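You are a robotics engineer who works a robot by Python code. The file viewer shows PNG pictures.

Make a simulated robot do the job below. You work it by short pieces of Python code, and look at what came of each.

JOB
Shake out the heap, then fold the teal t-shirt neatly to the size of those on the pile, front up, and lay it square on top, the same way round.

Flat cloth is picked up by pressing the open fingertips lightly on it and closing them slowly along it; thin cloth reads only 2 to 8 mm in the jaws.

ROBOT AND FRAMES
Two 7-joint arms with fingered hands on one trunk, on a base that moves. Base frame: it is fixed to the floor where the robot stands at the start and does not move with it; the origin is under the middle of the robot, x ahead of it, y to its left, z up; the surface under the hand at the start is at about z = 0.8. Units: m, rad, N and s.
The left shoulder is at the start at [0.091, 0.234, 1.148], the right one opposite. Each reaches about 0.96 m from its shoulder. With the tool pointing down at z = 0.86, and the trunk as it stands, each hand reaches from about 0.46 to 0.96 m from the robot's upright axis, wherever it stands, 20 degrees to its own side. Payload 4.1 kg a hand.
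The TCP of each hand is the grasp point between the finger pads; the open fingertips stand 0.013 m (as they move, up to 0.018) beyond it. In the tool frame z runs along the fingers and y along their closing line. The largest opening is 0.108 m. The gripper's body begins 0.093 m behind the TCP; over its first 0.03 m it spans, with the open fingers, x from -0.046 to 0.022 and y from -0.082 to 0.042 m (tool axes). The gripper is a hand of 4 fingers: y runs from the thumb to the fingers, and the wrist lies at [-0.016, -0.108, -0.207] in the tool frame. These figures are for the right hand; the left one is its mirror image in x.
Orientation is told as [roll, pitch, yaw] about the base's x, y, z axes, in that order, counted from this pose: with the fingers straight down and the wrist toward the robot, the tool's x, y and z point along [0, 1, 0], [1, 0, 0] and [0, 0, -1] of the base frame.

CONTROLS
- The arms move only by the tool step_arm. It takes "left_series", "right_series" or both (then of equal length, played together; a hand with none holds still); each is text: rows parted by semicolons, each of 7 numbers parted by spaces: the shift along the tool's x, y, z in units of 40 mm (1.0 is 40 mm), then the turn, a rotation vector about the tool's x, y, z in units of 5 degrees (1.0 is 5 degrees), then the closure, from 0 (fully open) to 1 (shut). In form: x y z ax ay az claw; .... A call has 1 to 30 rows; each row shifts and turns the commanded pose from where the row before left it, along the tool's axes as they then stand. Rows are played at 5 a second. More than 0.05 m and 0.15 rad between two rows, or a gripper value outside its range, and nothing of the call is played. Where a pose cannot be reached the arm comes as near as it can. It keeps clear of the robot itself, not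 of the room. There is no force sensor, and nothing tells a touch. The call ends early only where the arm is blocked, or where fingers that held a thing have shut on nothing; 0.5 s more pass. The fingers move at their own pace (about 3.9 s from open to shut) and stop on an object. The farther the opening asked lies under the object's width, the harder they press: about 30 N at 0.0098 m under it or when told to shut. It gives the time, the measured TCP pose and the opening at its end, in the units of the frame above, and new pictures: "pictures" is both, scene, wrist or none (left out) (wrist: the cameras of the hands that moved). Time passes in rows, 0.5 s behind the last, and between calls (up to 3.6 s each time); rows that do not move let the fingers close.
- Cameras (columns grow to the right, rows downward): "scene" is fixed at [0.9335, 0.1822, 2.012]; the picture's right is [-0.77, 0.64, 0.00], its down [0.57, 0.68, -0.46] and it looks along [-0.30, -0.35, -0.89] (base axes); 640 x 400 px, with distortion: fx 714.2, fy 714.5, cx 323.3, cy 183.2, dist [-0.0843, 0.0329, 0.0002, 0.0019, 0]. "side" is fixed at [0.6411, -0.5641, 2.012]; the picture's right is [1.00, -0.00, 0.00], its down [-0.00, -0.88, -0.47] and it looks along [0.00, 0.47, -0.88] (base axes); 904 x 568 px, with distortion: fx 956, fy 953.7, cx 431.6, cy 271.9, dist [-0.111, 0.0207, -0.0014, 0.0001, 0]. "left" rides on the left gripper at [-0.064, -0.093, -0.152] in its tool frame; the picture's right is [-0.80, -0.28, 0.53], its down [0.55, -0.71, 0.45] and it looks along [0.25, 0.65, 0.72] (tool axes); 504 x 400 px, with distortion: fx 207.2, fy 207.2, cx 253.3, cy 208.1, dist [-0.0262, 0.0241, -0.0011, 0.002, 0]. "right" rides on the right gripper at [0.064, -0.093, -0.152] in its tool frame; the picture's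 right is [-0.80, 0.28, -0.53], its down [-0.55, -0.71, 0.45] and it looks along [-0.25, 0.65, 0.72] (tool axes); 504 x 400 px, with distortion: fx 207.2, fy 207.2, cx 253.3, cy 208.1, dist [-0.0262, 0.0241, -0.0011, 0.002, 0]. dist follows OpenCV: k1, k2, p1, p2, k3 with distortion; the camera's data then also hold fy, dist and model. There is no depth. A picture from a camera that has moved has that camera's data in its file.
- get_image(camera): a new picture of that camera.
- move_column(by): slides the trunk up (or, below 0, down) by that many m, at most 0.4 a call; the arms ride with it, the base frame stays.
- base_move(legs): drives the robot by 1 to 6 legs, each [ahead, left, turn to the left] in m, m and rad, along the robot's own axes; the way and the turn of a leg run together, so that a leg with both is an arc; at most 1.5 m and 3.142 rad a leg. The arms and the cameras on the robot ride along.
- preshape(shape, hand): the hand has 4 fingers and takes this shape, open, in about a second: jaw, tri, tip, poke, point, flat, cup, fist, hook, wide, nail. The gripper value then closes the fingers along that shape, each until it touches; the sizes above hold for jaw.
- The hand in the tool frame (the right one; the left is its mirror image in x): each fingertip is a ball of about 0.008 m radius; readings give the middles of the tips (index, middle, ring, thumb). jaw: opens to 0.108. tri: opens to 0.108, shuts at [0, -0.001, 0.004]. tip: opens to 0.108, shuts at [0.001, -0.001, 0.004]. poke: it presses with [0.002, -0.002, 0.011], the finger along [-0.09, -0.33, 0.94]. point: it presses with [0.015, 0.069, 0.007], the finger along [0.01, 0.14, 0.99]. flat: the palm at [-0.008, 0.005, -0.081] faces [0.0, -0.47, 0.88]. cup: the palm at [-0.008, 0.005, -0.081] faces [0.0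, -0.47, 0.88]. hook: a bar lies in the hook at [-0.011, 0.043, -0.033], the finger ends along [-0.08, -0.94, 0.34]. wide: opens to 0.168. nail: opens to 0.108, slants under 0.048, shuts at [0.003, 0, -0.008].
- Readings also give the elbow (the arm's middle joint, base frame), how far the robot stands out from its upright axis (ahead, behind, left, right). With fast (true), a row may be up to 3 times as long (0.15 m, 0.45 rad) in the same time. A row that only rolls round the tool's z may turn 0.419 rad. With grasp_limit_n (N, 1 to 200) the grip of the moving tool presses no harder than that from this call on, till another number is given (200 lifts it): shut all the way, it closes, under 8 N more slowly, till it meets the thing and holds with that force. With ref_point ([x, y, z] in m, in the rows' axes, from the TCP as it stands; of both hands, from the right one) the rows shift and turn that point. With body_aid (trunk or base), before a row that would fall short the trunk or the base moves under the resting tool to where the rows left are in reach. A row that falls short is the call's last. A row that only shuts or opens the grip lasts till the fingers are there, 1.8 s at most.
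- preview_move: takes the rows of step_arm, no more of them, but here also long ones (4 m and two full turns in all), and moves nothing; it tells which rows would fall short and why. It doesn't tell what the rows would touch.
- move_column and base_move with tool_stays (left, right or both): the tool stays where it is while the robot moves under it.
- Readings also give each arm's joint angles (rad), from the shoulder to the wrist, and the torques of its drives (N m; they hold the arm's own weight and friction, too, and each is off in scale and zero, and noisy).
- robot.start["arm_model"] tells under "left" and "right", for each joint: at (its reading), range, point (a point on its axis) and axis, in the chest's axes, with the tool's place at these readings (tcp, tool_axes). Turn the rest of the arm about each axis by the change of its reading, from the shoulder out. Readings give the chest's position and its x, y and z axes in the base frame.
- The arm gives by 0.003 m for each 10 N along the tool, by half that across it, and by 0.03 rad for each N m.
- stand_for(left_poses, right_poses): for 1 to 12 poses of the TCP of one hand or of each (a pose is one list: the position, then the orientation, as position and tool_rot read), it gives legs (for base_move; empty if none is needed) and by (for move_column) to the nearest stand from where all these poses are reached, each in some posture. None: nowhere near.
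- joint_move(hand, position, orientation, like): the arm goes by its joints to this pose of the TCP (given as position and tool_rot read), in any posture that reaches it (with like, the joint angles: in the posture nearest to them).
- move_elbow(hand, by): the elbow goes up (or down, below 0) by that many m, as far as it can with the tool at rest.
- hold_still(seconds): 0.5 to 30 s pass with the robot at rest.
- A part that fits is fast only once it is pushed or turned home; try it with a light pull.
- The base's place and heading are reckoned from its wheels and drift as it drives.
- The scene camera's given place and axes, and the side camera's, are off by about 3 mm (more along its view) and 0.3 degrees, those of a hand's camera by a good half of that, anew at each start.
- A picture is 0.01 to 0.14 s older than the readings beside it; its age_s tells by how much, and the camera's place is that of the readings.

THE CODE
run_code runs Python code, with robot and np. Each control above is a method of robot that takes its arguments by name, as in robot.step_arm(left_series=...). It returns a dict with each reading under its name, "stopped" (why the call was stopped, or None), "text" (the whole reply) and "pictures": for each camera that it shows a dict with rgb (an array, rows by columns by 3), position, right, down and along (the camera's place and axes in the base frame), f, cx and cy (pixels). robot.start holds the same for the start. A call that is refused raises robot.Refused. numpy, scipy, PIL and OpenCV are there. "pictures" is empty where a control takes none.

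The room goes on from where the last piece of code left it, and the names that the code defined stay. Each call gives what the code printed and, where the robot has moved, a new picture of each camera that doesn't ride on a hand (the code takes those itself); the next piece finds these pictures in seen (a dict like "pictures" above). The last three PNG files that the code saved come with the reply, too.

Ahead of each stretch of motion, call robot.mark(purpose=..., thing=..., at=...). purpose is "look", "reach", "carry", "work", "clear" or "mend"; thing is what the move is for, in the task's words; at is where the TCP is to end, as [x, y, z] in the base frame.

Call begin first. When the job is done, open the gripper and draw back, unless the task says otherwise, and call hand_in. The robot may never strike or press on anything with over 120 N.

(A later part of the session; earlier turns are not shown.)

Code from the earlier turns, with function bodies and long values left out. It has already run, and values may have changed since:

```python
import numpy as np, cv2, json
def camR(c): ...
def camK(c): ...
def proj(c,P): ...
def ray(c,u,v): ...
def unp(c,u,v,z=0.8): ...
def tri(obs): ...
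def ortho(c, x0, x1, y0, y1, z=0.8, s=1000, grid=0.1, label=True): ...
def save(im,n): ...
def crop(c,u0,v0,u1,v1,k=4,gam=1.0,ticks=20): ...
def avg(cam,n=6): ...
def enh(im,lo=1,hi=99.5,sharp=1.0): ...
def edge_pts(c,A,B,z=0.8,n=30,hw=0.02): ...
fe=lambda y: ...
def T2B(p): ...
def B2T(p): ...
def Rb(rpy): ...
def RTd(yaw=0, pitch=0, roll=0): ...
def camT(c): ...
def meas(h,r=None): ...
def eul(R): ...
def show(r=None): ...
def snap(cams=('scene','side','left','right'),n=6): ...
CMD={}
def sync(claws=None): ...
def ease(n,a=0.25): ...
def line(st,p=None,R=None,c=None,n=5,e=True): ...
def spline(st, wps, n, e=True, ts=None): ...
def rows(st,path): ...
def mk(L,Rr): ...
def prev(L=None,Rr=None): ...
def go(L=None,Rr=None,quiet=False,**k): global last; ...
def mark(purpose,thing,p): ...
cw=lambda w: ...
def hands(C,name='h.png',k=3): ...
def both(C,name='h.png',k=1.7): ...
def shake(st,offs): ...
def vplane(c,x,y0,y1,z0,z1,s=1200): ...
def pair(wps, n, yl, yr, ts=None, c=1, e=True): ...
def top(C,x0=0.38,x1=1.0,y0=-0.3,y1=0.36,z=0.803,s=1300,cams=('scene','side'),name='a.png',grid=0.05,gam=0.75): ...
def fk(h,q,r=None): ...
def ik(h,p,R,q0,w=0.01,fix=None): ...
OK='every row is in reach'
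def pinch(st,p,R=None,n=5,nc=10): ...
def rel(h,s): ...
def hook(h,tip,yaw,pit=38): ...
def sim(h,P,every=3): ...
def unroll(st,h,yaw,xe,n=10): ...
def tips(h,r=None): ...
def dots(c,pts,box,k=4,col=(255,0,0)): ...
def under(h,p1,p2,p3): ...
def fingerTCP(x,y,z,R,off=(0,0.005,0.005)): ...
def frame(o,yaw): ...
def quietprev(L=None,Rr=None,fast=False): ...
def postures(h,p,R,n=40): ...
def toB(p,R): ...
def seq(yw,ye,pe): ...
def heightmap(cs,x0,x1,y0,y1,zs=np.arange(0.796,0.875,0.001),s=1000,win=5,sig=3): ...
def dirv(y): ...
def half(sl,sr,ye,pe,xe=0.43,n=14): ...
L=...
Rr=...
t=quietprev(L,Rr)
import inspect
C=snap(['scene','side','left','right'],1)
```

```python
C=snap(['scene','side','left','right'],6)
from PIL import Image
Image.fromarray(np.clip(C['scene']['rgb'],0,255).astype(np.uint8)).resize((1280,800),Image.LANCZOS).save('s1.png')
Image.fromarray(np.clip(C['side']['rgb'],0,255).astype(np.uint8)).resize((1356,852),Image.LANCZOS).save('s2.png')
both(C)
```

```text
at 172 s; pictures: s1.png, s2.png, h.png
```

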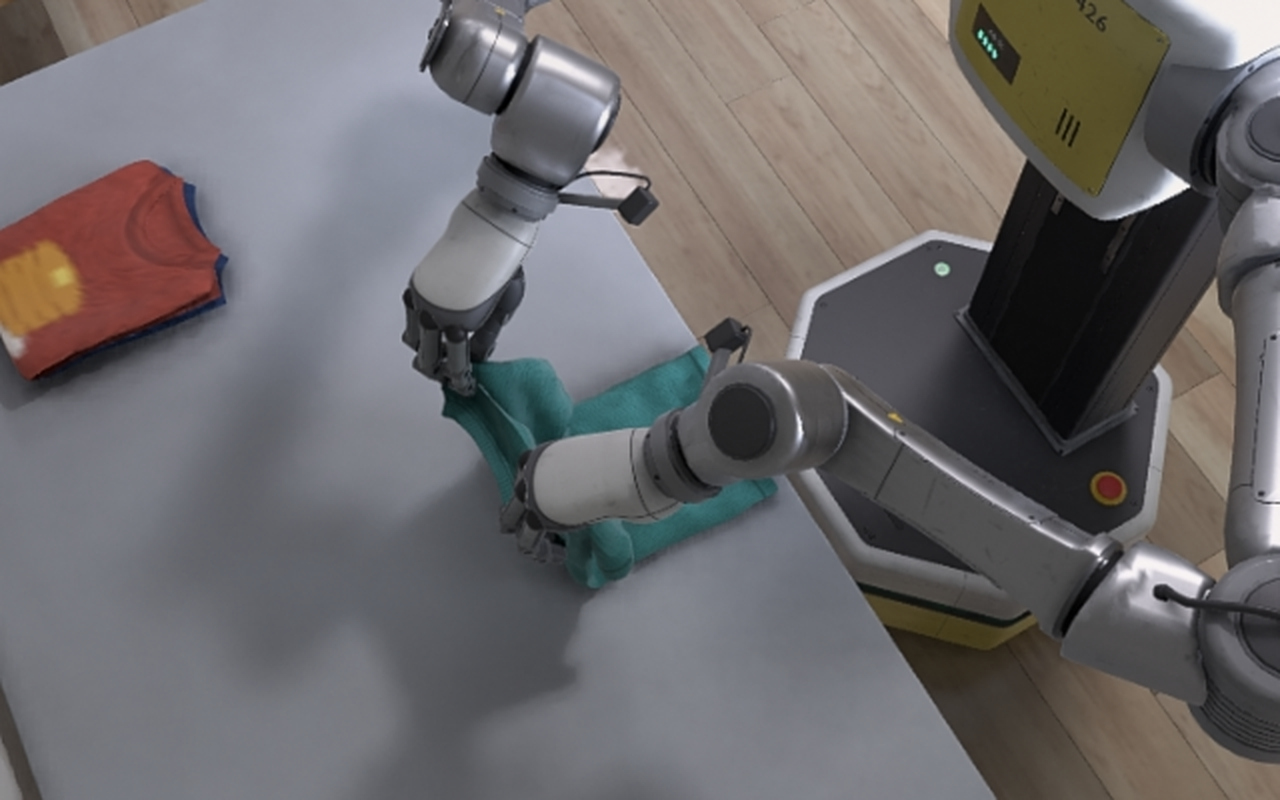

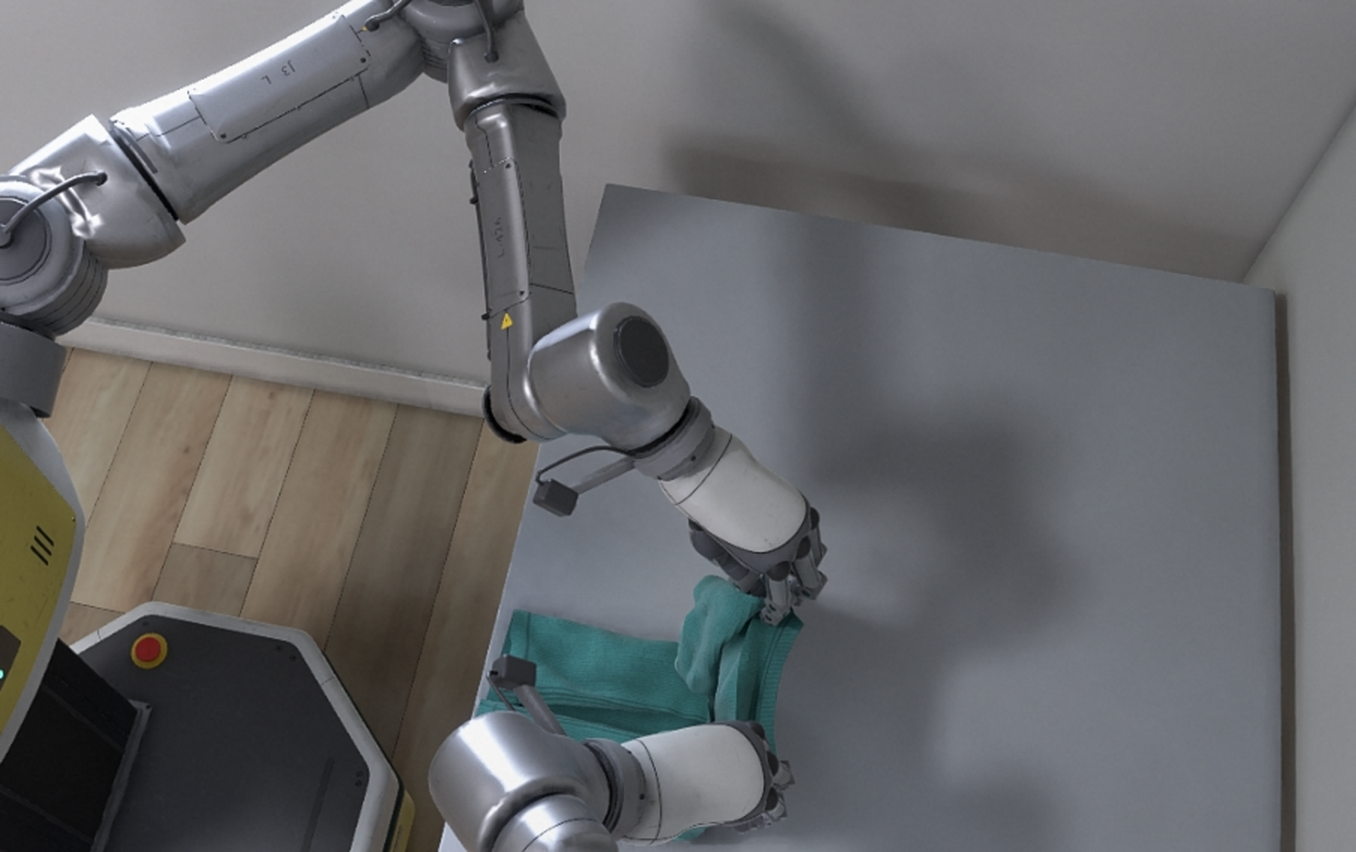

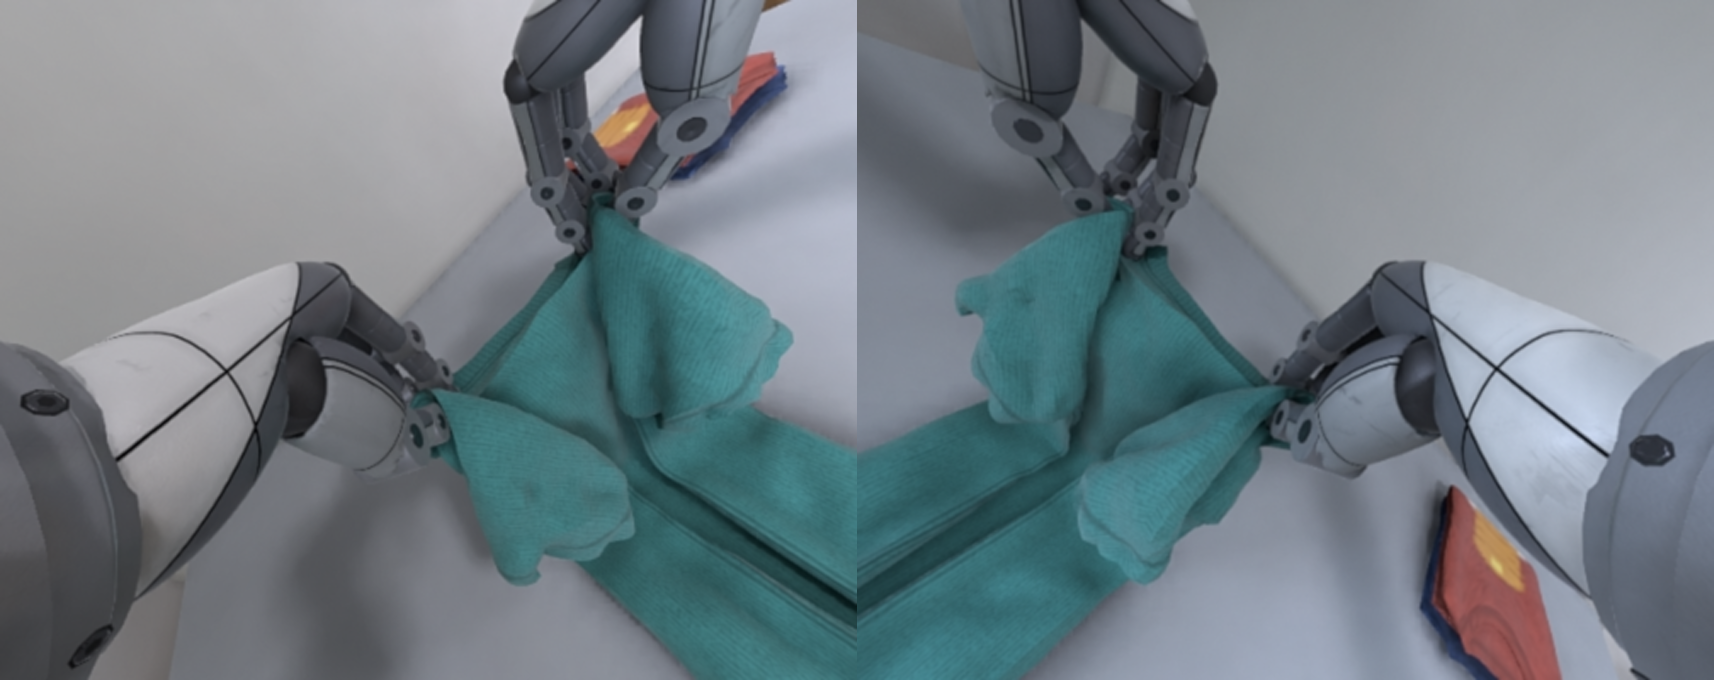

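```python
hands(C,3) if False else None
a=crop(C['left'],200,110,504,400,k=3,gam=0.8); b=crop(C['right'],0,110,304,400,k=3,gam=0.8)
A=np.hstack([np.array(a),np.array(b)]); Image.fromarray(A.astype(np.uint8)).save('h.png')
def pr2(wps,n,yc=0.064,ts=None,e=True,c=1):
    L=spline(CMD['left'],[([x,yc+g,z],RTd(-yw,pt,-ro),c) for x,z,yw,pt,ro,g in wps],n,e,ts)
    Rr=spline(CMD['right'],[([x,yc-g,z],RTd(yw,pt,ro),c) for x,z,yw,pt,ro,g in wps],n,e,ts)
    return L,Rr
for W in ([(0.55,0.965,10,-20,25,0.055),(0.50,0.925,10,-25,30,0.055),(0.46,0.87,15,-25,15,0.075),(0.45,0.835,22,-20,0,0.08)],
          [(0.55,0.965,0,-15,30,0.055),(0.50,0.925,5,-20,30,0.055),(0.46,0.87,15,-20,15,0.075),(0.45,0.835,22,-20,0,0.08)],
          [(0.55,0.965,20,-20,25,0.05),(0.50,0.925,20,-25,30,0.05),(0.46,0.87,22,-25,15,0.075),(0.45,0.835,25,-20,0,0.08)]):
    L,Rr=pr2(W,28); print(quietprev(L,Rr))
```

```text
every row is in reach
every row is in reach
every row is in reach
at 172 s; pictures: scene, side, h.png
```

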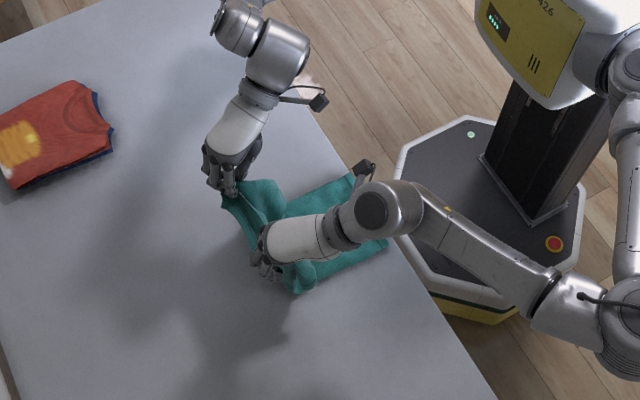

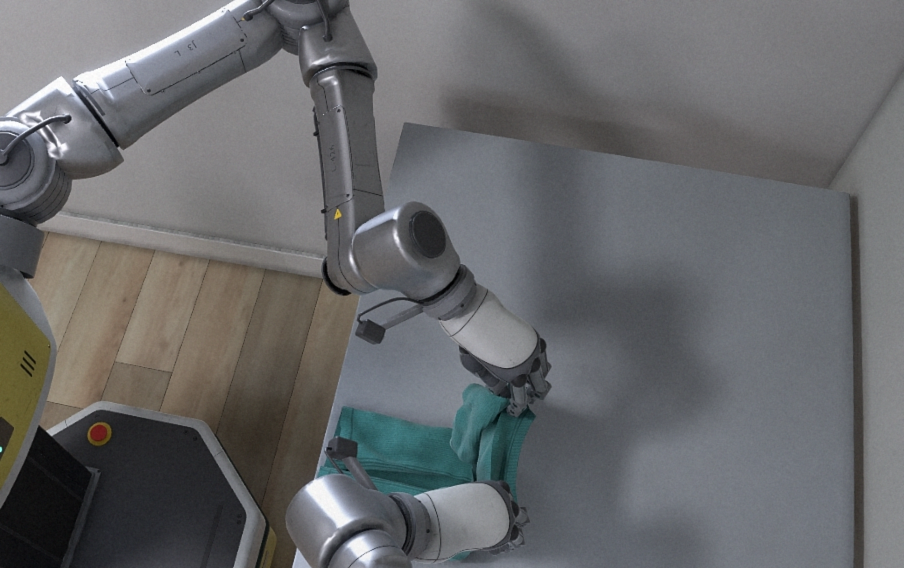

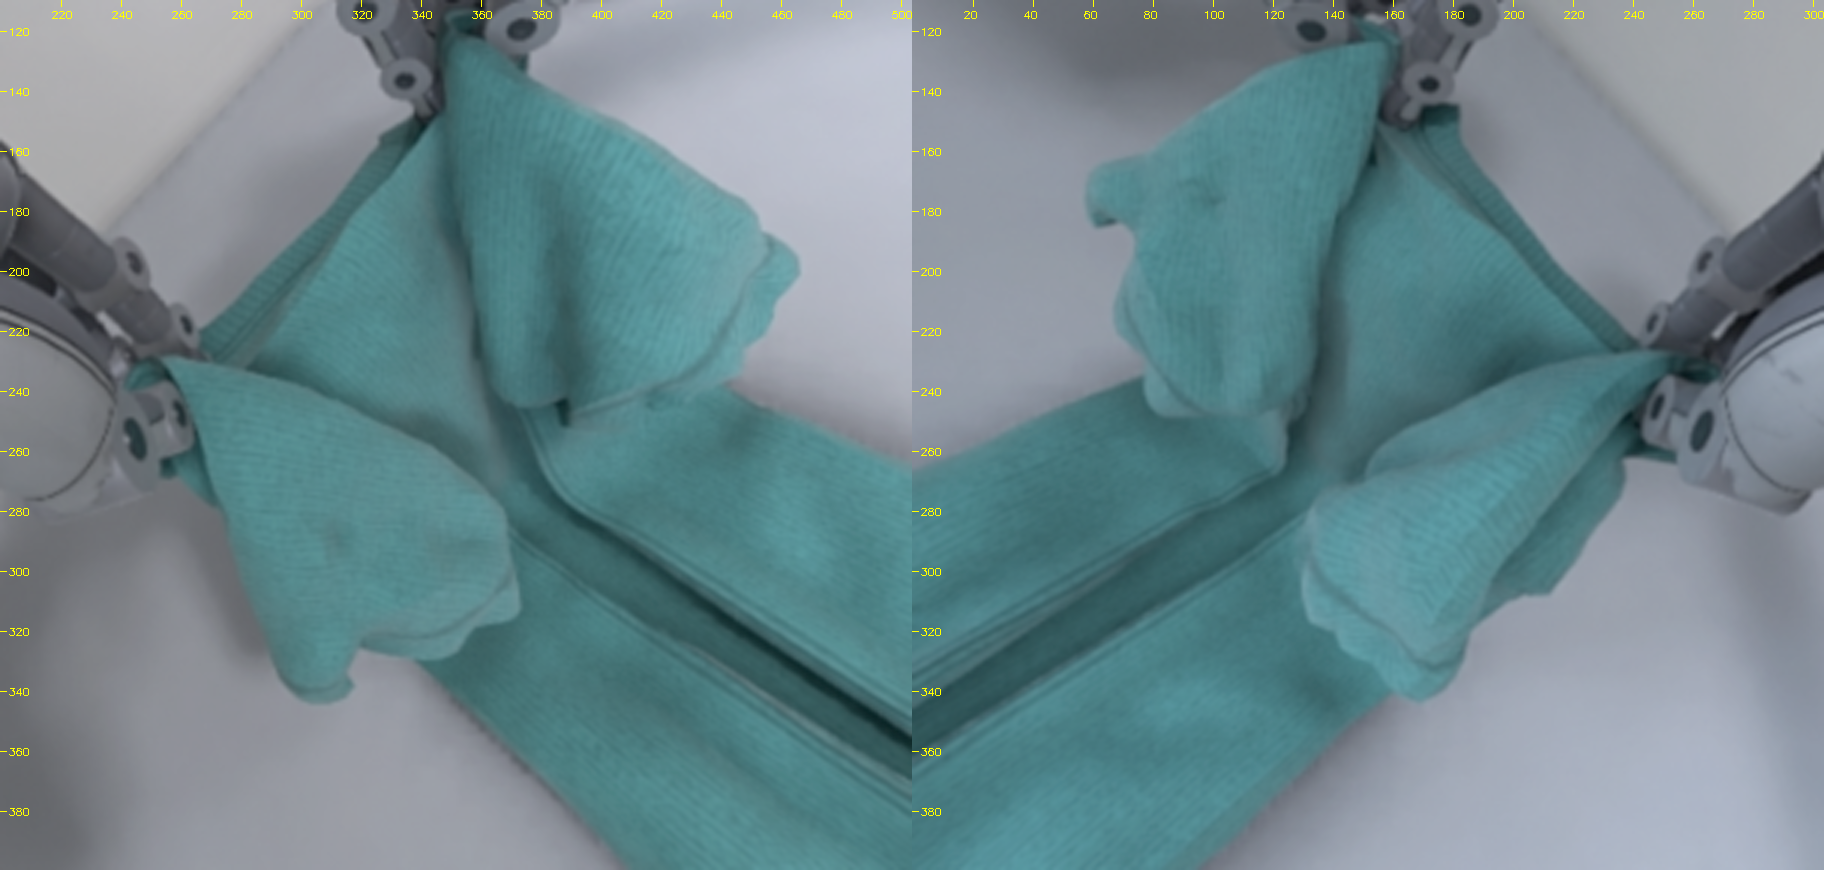

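```python
Lc,Rc=C['left'],C['right']
for nm,a,b in [('L tip',(312,340),(64,184)),('L tip2',(300,338),(59,172)),('L cuff in',(372,314),(85,247)),('L in',(367,280),(118,246)),('L mid',(345,329),(68,215)),
               ('R tip',(465,198),(170,341)),('R cuff in',(390,250),(132,305)),('R in',(368,243),(152,265))]:
    P,r=tri([(Lc,*a),(Rc,*b)]);print(nm,P.round(3),r)
W=[(0.55,0.965,8,-18,28,0.055),(0.50,0.925,8,-22,30,0.055),(0.46,0.87,15,-22,15,0.075),(0.45,0.835,22,-20,0,0.08)]
L,Rr=pr2(W,28); sim('left',L,4); sim('right',Rr,4)
r=robot.get_image(camera='scene'); print(r.get('t'))
```

```text
L tip [0.568 0.169 0.885] [0.0001 0.0001]
L tip2 [0.568 0.174 0.9  ] [0.0023 0.0023]
L cuff in [0.556 0.109 0.85 ] [0.0014 0.0014]
L in [0.573 0.086 0.87 ] [0.0019 0.0019]
L mid [0.556 0.139 0.874] [0.0001 0.0001]
R tip [ 0.544 -0.023  0.897] [0.0014 0.0014]
R cuff in [0.574 0.031 0.835] [0.0124 0.0124]
R in [0.595 0.048 0.867] [0.0027 0.0027]
left 3 [ 1.32  1.17 -1.36  2.15  0.71 -0.89  1.31] 0.0 elb [0.3  0.51 1.17] wr [0.47 0.22 1.15]
left 7 [ 1.18  1.2  -1.28  2.21  0.58 -0.81  1.49] 0.0 elb [0.28 0.53 1.14] wr [0.45 0.23 1.13]
left 11 [ 0.96  1.22 -1.16  2.29  0.38 -0.75  1.71] 0.0 elb [0.24 0.55 1.09] wr [0.41 0.25 1.1 ]
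left 15 [ 0.71  1.21 -1.1   2.36  0.07 -0.74  1.79] 0.0 elb [0.2  0.56 1.04] wr [0.35 0.26 1.04]
left 19 [ 0.66  1.22 -1.2   2.43 -0.06 -0.86  1.67] 0.0 elb [0.19 0.57 1.03] wr [0.31 0.25 1.02]
left 23 [ 0.69  1.17 -1.31  2.44 -0.11 -1.01  1.54] 0.0 elb [0.2  0.56 1.02] wr [0.3  0.24 1.  ]
left 27 [ 0.71  1.14 -1.36  2.44 -0.12 -1.09  1.47] 0.0 elb [0.21 0.55 1.02] wr [0.3  0.22 0.99]
right 3 [ 1.03  0.56 -0.54  1.78 -2.44  1.42 -2.49] 0.0 elb [ 0.36 -0.37  1.  ] wr [ 0.47 -0.09  1.15]
right 7 [ 0.92  0.54 -0.48  1.88 -2.47  1.36 -2.36] 0.0 elb [ 0.34 -0.38  0.97] wr [ 0.45 -0.1   1.13]
right 11 [ 0.76  0.52 -0.42  2.02 -2.51  1.29 -2.22] 0.0 elb [ 0.3  -0.38  0.92] wr [ 0.41 -0.12  1.1 ]
right 15 [ 0.59  0.54 -0.45  2.18 -2.64  1.21 -2.18] 0.0 elb [ 0.25 -0.4   0.88] wr [ 0.35 -0.13  1.04]
right 19 [ 0.55  0.58 -0.56  2.29 -2.76  1.3  -2.24] 0.0 elb [ 0.24 -0.42  0.87] wr [ 0.31 -0.13  1.02]
right 23 [ 0.57  0.58 -0.66  2.31 -2.86  1.4  -2.31] 0.0 elb [ 0.24 -0.41  0.87] wr [ 0.3  -0.11  1.  ]
right 27 [ 0.91  0.73 -1.05  2.31 -2.86  1.41 -1.95] 0.0 elb [ 0.32 -0.43  0.98] wr [ 0.3  -0.1   0.99]
None
at 172 s; pictures: none, as the robot has not moved
```

```python
mark('work','teal t-shirt (fold the top half toward me, cuffs inward)',[0.45,0.064,0.835])
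L,Rr=pr2([(0.555,0.968,8,-18,30,0.055)],8)
t=quietprev(L,Rr);print(t)
if OK in t:
    go(L,Rr)
C=snap(); both(C); top(C,0.33,0.75,-0.15,0.27,0.81,1800)
```

```text
every row is in reach
t 173.7 stopped None
left [0.5549 0.1216 0.9685] ypr [ -8.  -17.9 -30.2] w 0.0014 elb [0.24 0.55 1.1 ] q [ 0.95  1.24 -1.15  2.27  0.4  -0.68  1.71] tau [16.48, 11.49, 8.48, 0.52, -1.33, 0.51, 0.21]
right [0.5551 0.0088 0.9696] ypr [  7.8 -18.1  30. ] w 0.0 elb [ 0.3  -0.39  0.92] q [ 0.77  0.53 -0.4   2.01 -2.49  1.26 -2.22] tau [28.15, 5.01, 5.87, 4.9, 0.18, -0.88, -0.02]
base [-0.0631 -0.0023] 0.21 chest z 1.1299
 err left [-0.1  2.6  0.5] [-0.2  0.1 -0.1]; err right [ 0.1 -0.2  1.6] [ 0.  -0.1 -0.2];
["left joints allow a turn about the tool's z of: [6.283, -1.745]", "right joints allow a turn about the tool's z of: [5.934, -0.524]"]
at 174 s; pictures: scene, side, h.png, a.png
```

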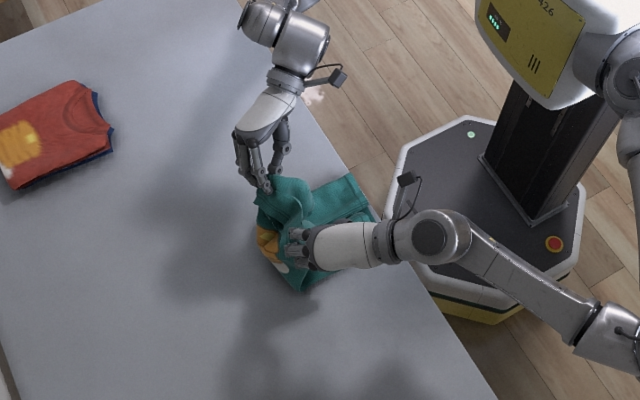

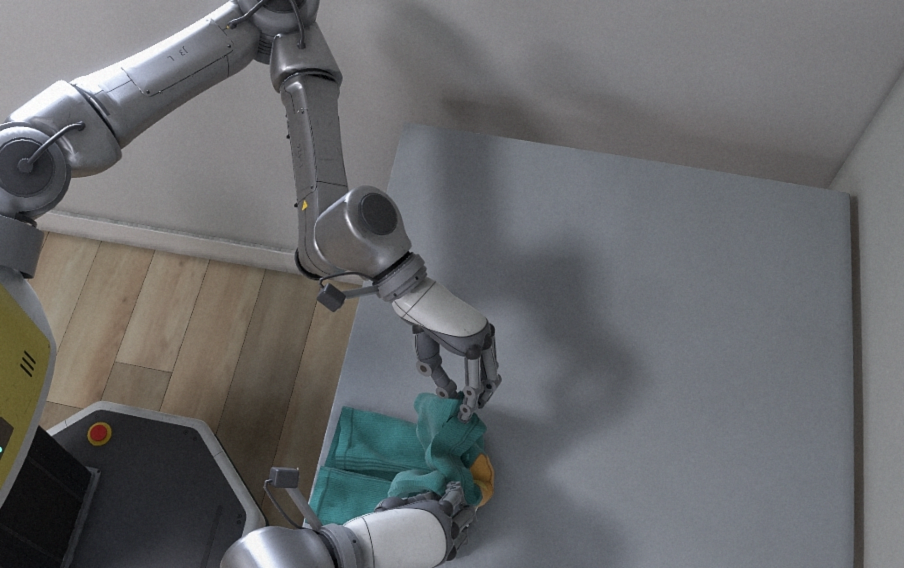

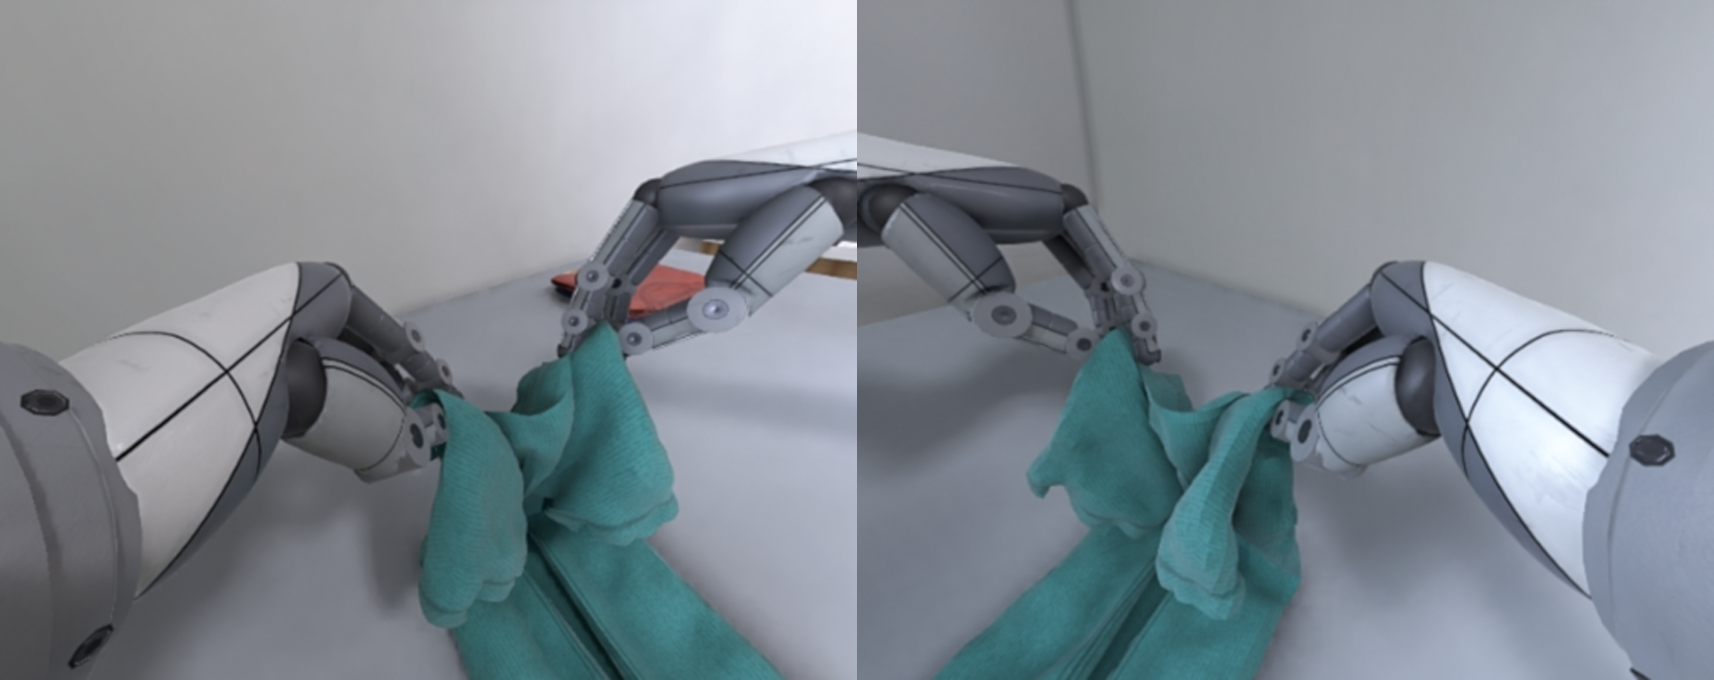

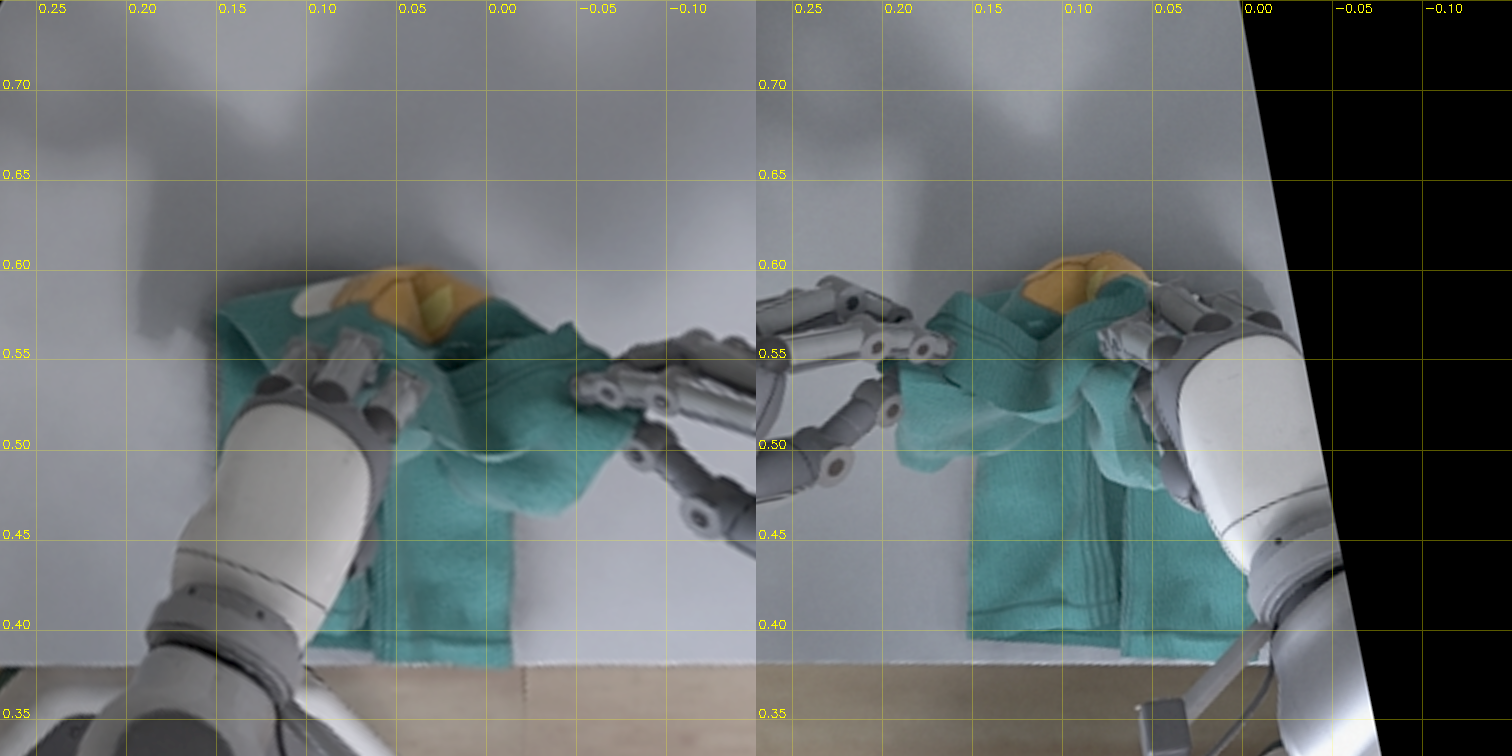

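```python
Lc,Rc=C['left'],C['right']
a=crop(C['left'],200,170,430,400,k=4,gam=0.8); b=crop(C['right'],70,170,300,400,k=4,gam=0.8)
Image.fromarray(np.hstack([np.array(a),np.array(b)]).astype(np.uint8)).save('h.png')
for nm,a,b in [('L tip',(266,367),(108,292)),('L tip2',(250,358),(101,282)),('L cuff',(295,351),(150,316)),
               ('R tip',(397,298),(212,362)),('R in',(322,302),(178,335))]:
    P,r=tri([(Lc,*a),(Rc,*b)]);print(nm,P.round(3),r)
```

```text
L tip [0.506 0.147 0.876] [0.0002 0.0002]
L tip2 [0.511 0.158 0.886] [0.0037 0.0037]
L cuff [0.522 0.109 0.837] [0.0001 0.0001]
R tip [0.494 0.005 0.894] [0.0011 0.0011]
R in [0.524 0.059 0.865] [0.0149 0.0149]
at 174 s; pictures: h.png
```

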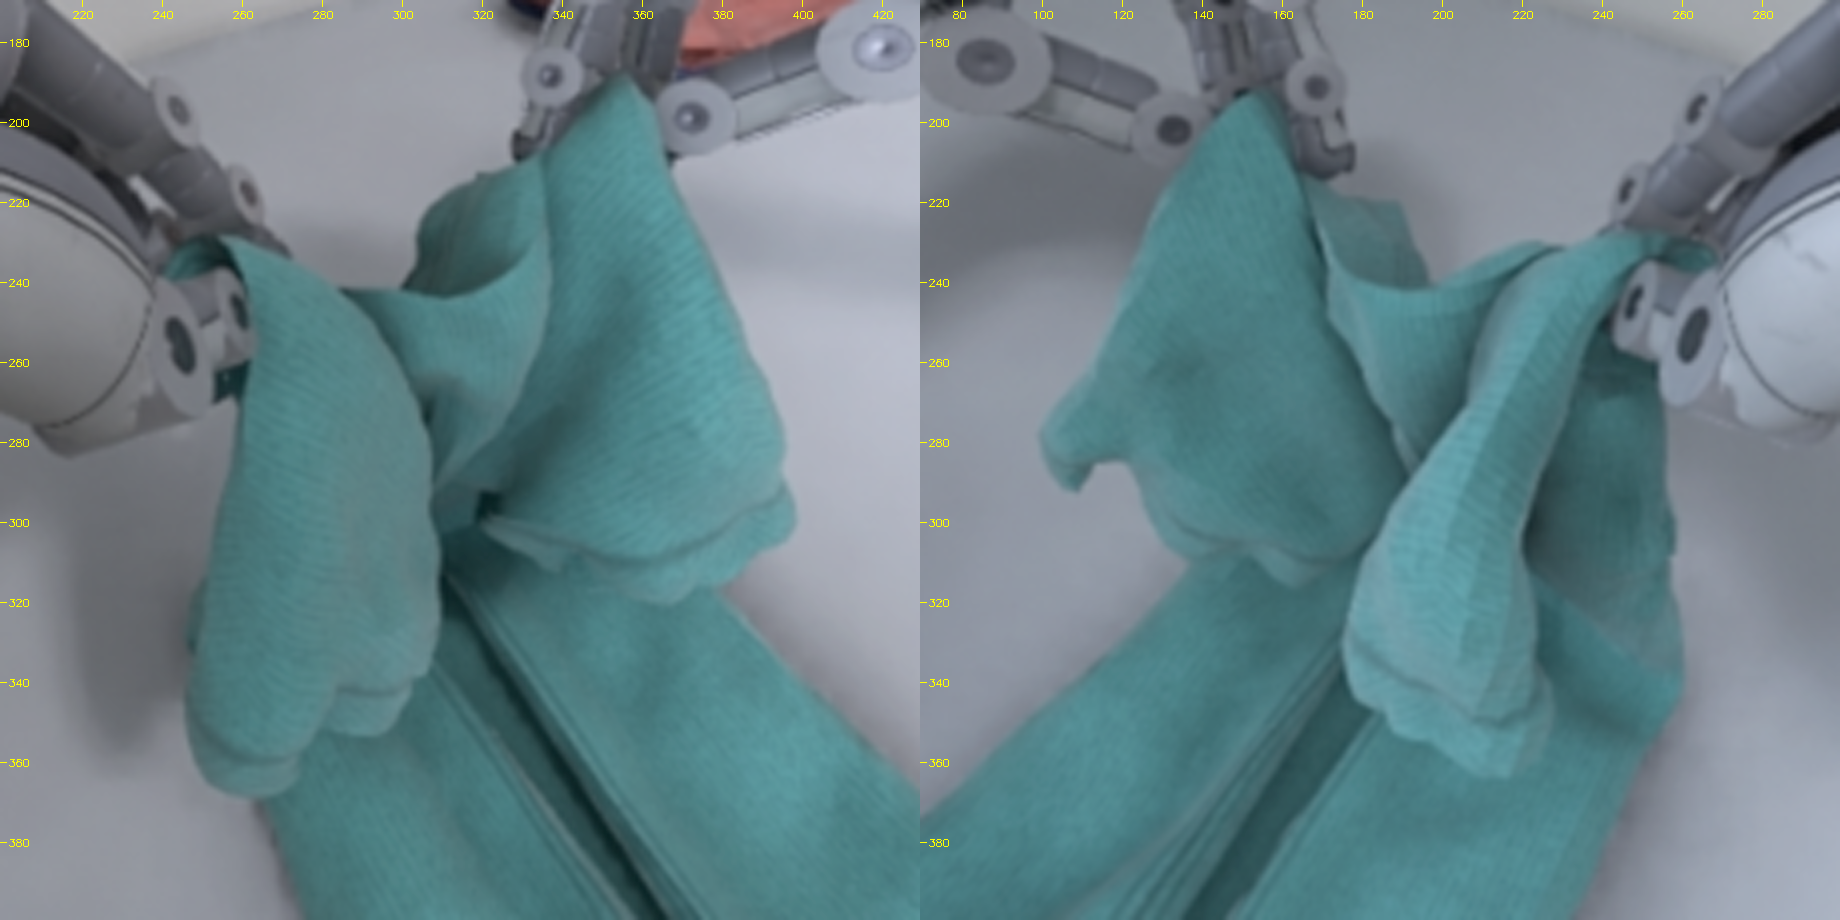

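```python
def pr3(wps,n,ts=None,e=True,c=1):
    L=spline(CMD['left'],[([x,yl,z],RTd(-yw,pt,-ro),c) for x,z,yw,pt,ro,yl,yr in wps],n,e,ts)
    Rr=spline(CMD['right'],[([x,yr,z],RTd(yw,pt,ro),c) for x,z,yw,pt,ro,yl,yr in wps],n,e,ts)
    return L,Rr
L,Rr=pr3([(0.52,0.945,8,-20,28,0.098,0.002),(0.478,0.893,10,-24,25,0.098,0.002)],10)
t=quietprev(L,Rr);print(t)
if OK in t:
    go(L,Rr)
C=snap(); both(C); top(C,0.33,0.75,-0.15,0.27,0.81,1800)
```

```text
every row is in reach
t 176.7 stopped None
left [0.4777 0.101  0.8927] ypr [-10.3 -23.6 -25.1] w 0.0014 elb [0.21 0.55 1.01] q [ 0.67  1.13 -1.18  2.4  -0.08 -0.85  1.76] tau [14.58, 12.31, 6.98, 3.18, -1.37, 0.33, 0.13]
right [0.4786 0.002  0.8939] ypr [  9.9 -23.9  25. ] w 0.0 elb [ 0.23 -0.41  0.86] q [ 0.53  0.56 -0.52  2.26 -2.74  1.21 -2.19] tau [21.85, 4.7, 5.13, 5.88, 0.04, -0.67, 0.04]
base [-0.0631 -0.0023] 0.21 chest z 1.1305
 err left [-0.3  3.  -0.3] [-0.   0.4 -0.3]; err right [0.6 0.  0.9] [-0.   0.1 -0.1];
["left joints allow a turn about the tool's z of: [5.934, -1.571]", "right joints allow a turn about the tool's z of: [0.175, -0.873]"]
at 178 s; pictures: scene, side, h.png, a.png
```

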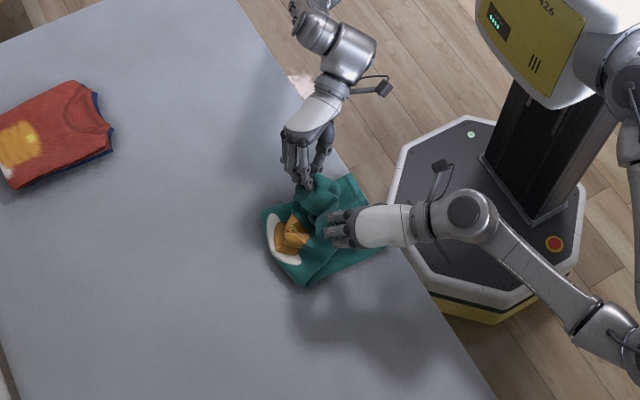

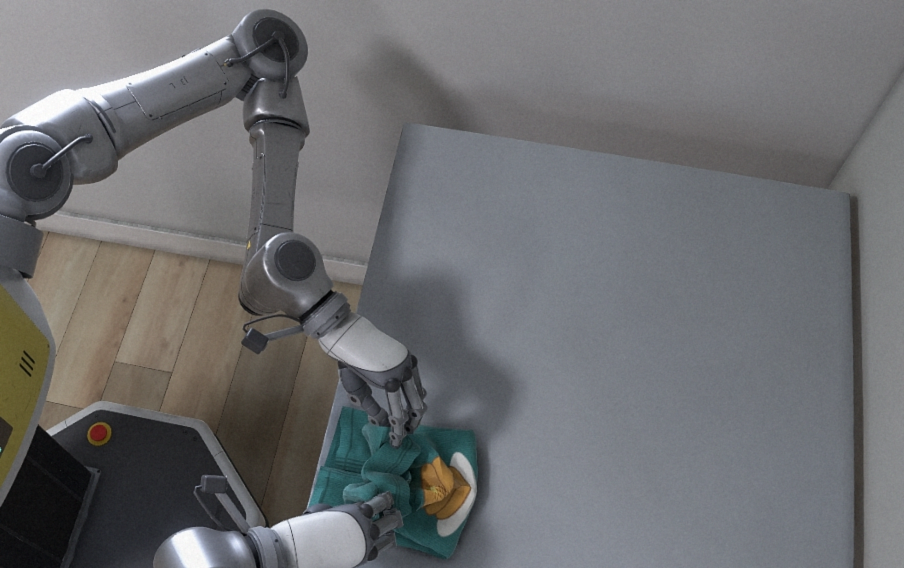

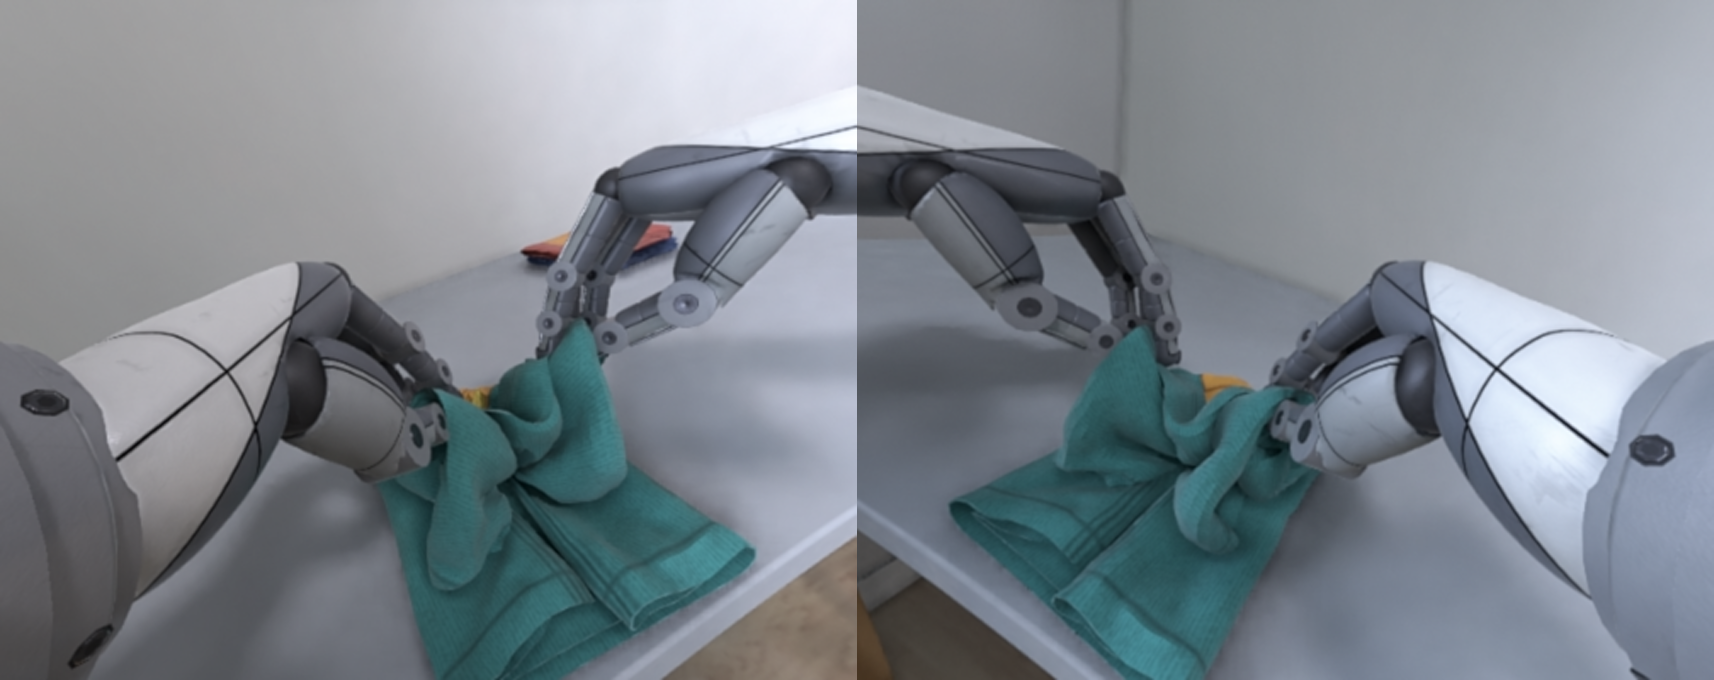

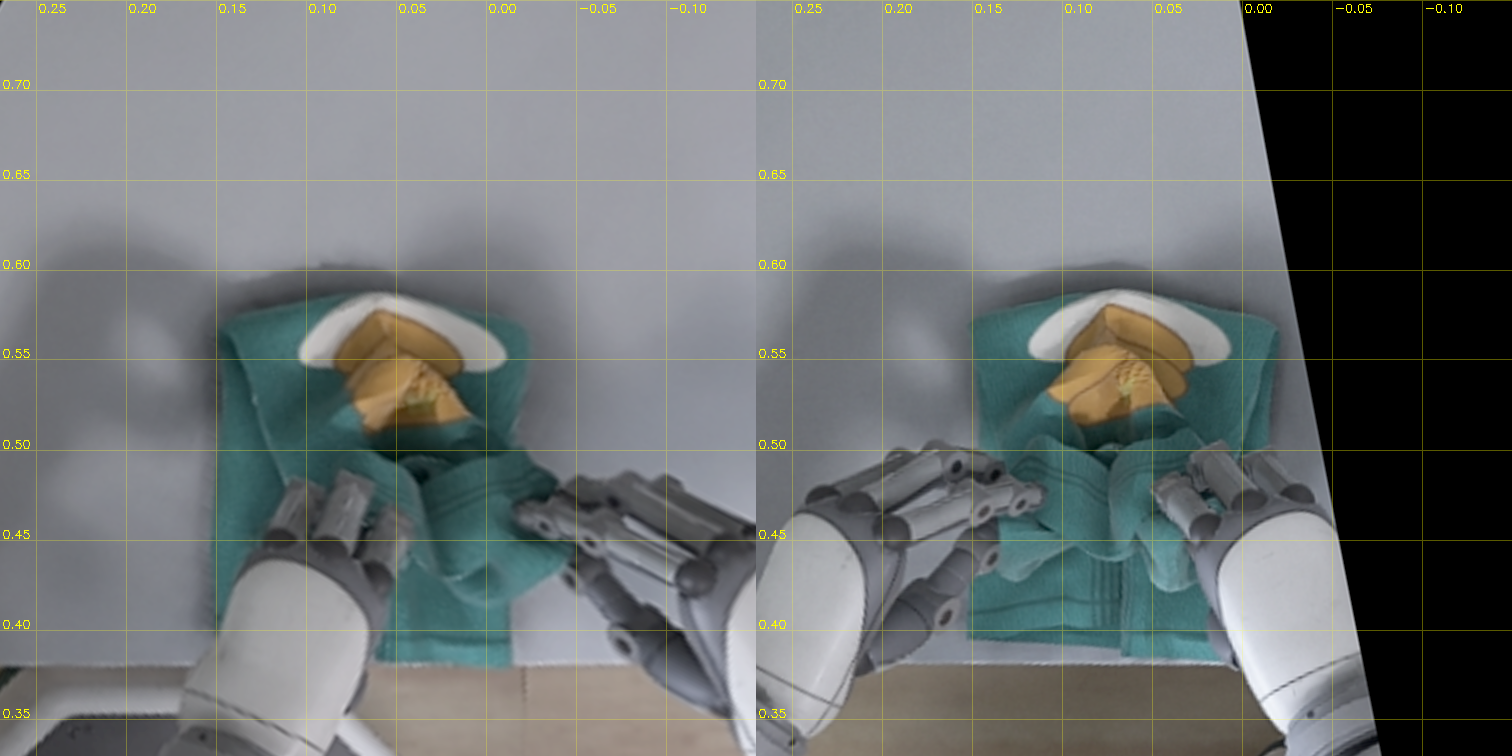

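```python
L,Rr=pr3([(0.478,0.878,14,-24,15,0.125,-0.008),(0.472,0.858,18,-22,5,0.143,-0.014)],8)
t=quietprev(L,Rr);print(t)
if OK in t:
    go(L,Rr)
C=snap(); both(C); top(C,0.33,0.75,-0.15,0.27,0.815,1800)
```

```text
every row is in reach
t 181.8 stopped None
left [0.4719 0.1448 0.8582] ypr [-18.2 -22.   -4.9] w 0.0013 elb [0.21 0.55 1.03] q [ 0.74  1.18 -1.32  2.43 -0.09 -1.02  1.56] tau [13.83, 14.76, 5.85, 1.95, -1.18, -1.11, -0.06]
right [ 0.4719 -0.013   0.859 ] ypr [ 18.3 -22.1   4.9] w 0.0 elb [ 0.27 -0.42  0.9 ] q [ 0.67  0.61 -0.72  2.28 -2.86  1.41 -2.22] tau [22.34, 6.43, 6.26, 4.89, -0.59, 0.22, -0.17]
base [-0.0631 -0.0023] 0.21 chest z 1.1303
 err left [-0.1  1.8  0.2] [ 0.1 -0.  -0.2]; err right [-0.1  1.   1. ] [-0.1 -0.1  0.2];
["left joints allow a turn about the tool's z of: [5.76, -1.047]", "right joints allow a turn about the tool's z of: [0.0, -0.873]"]
at 182 s; pictures: scene, side, h.png, a.png
```

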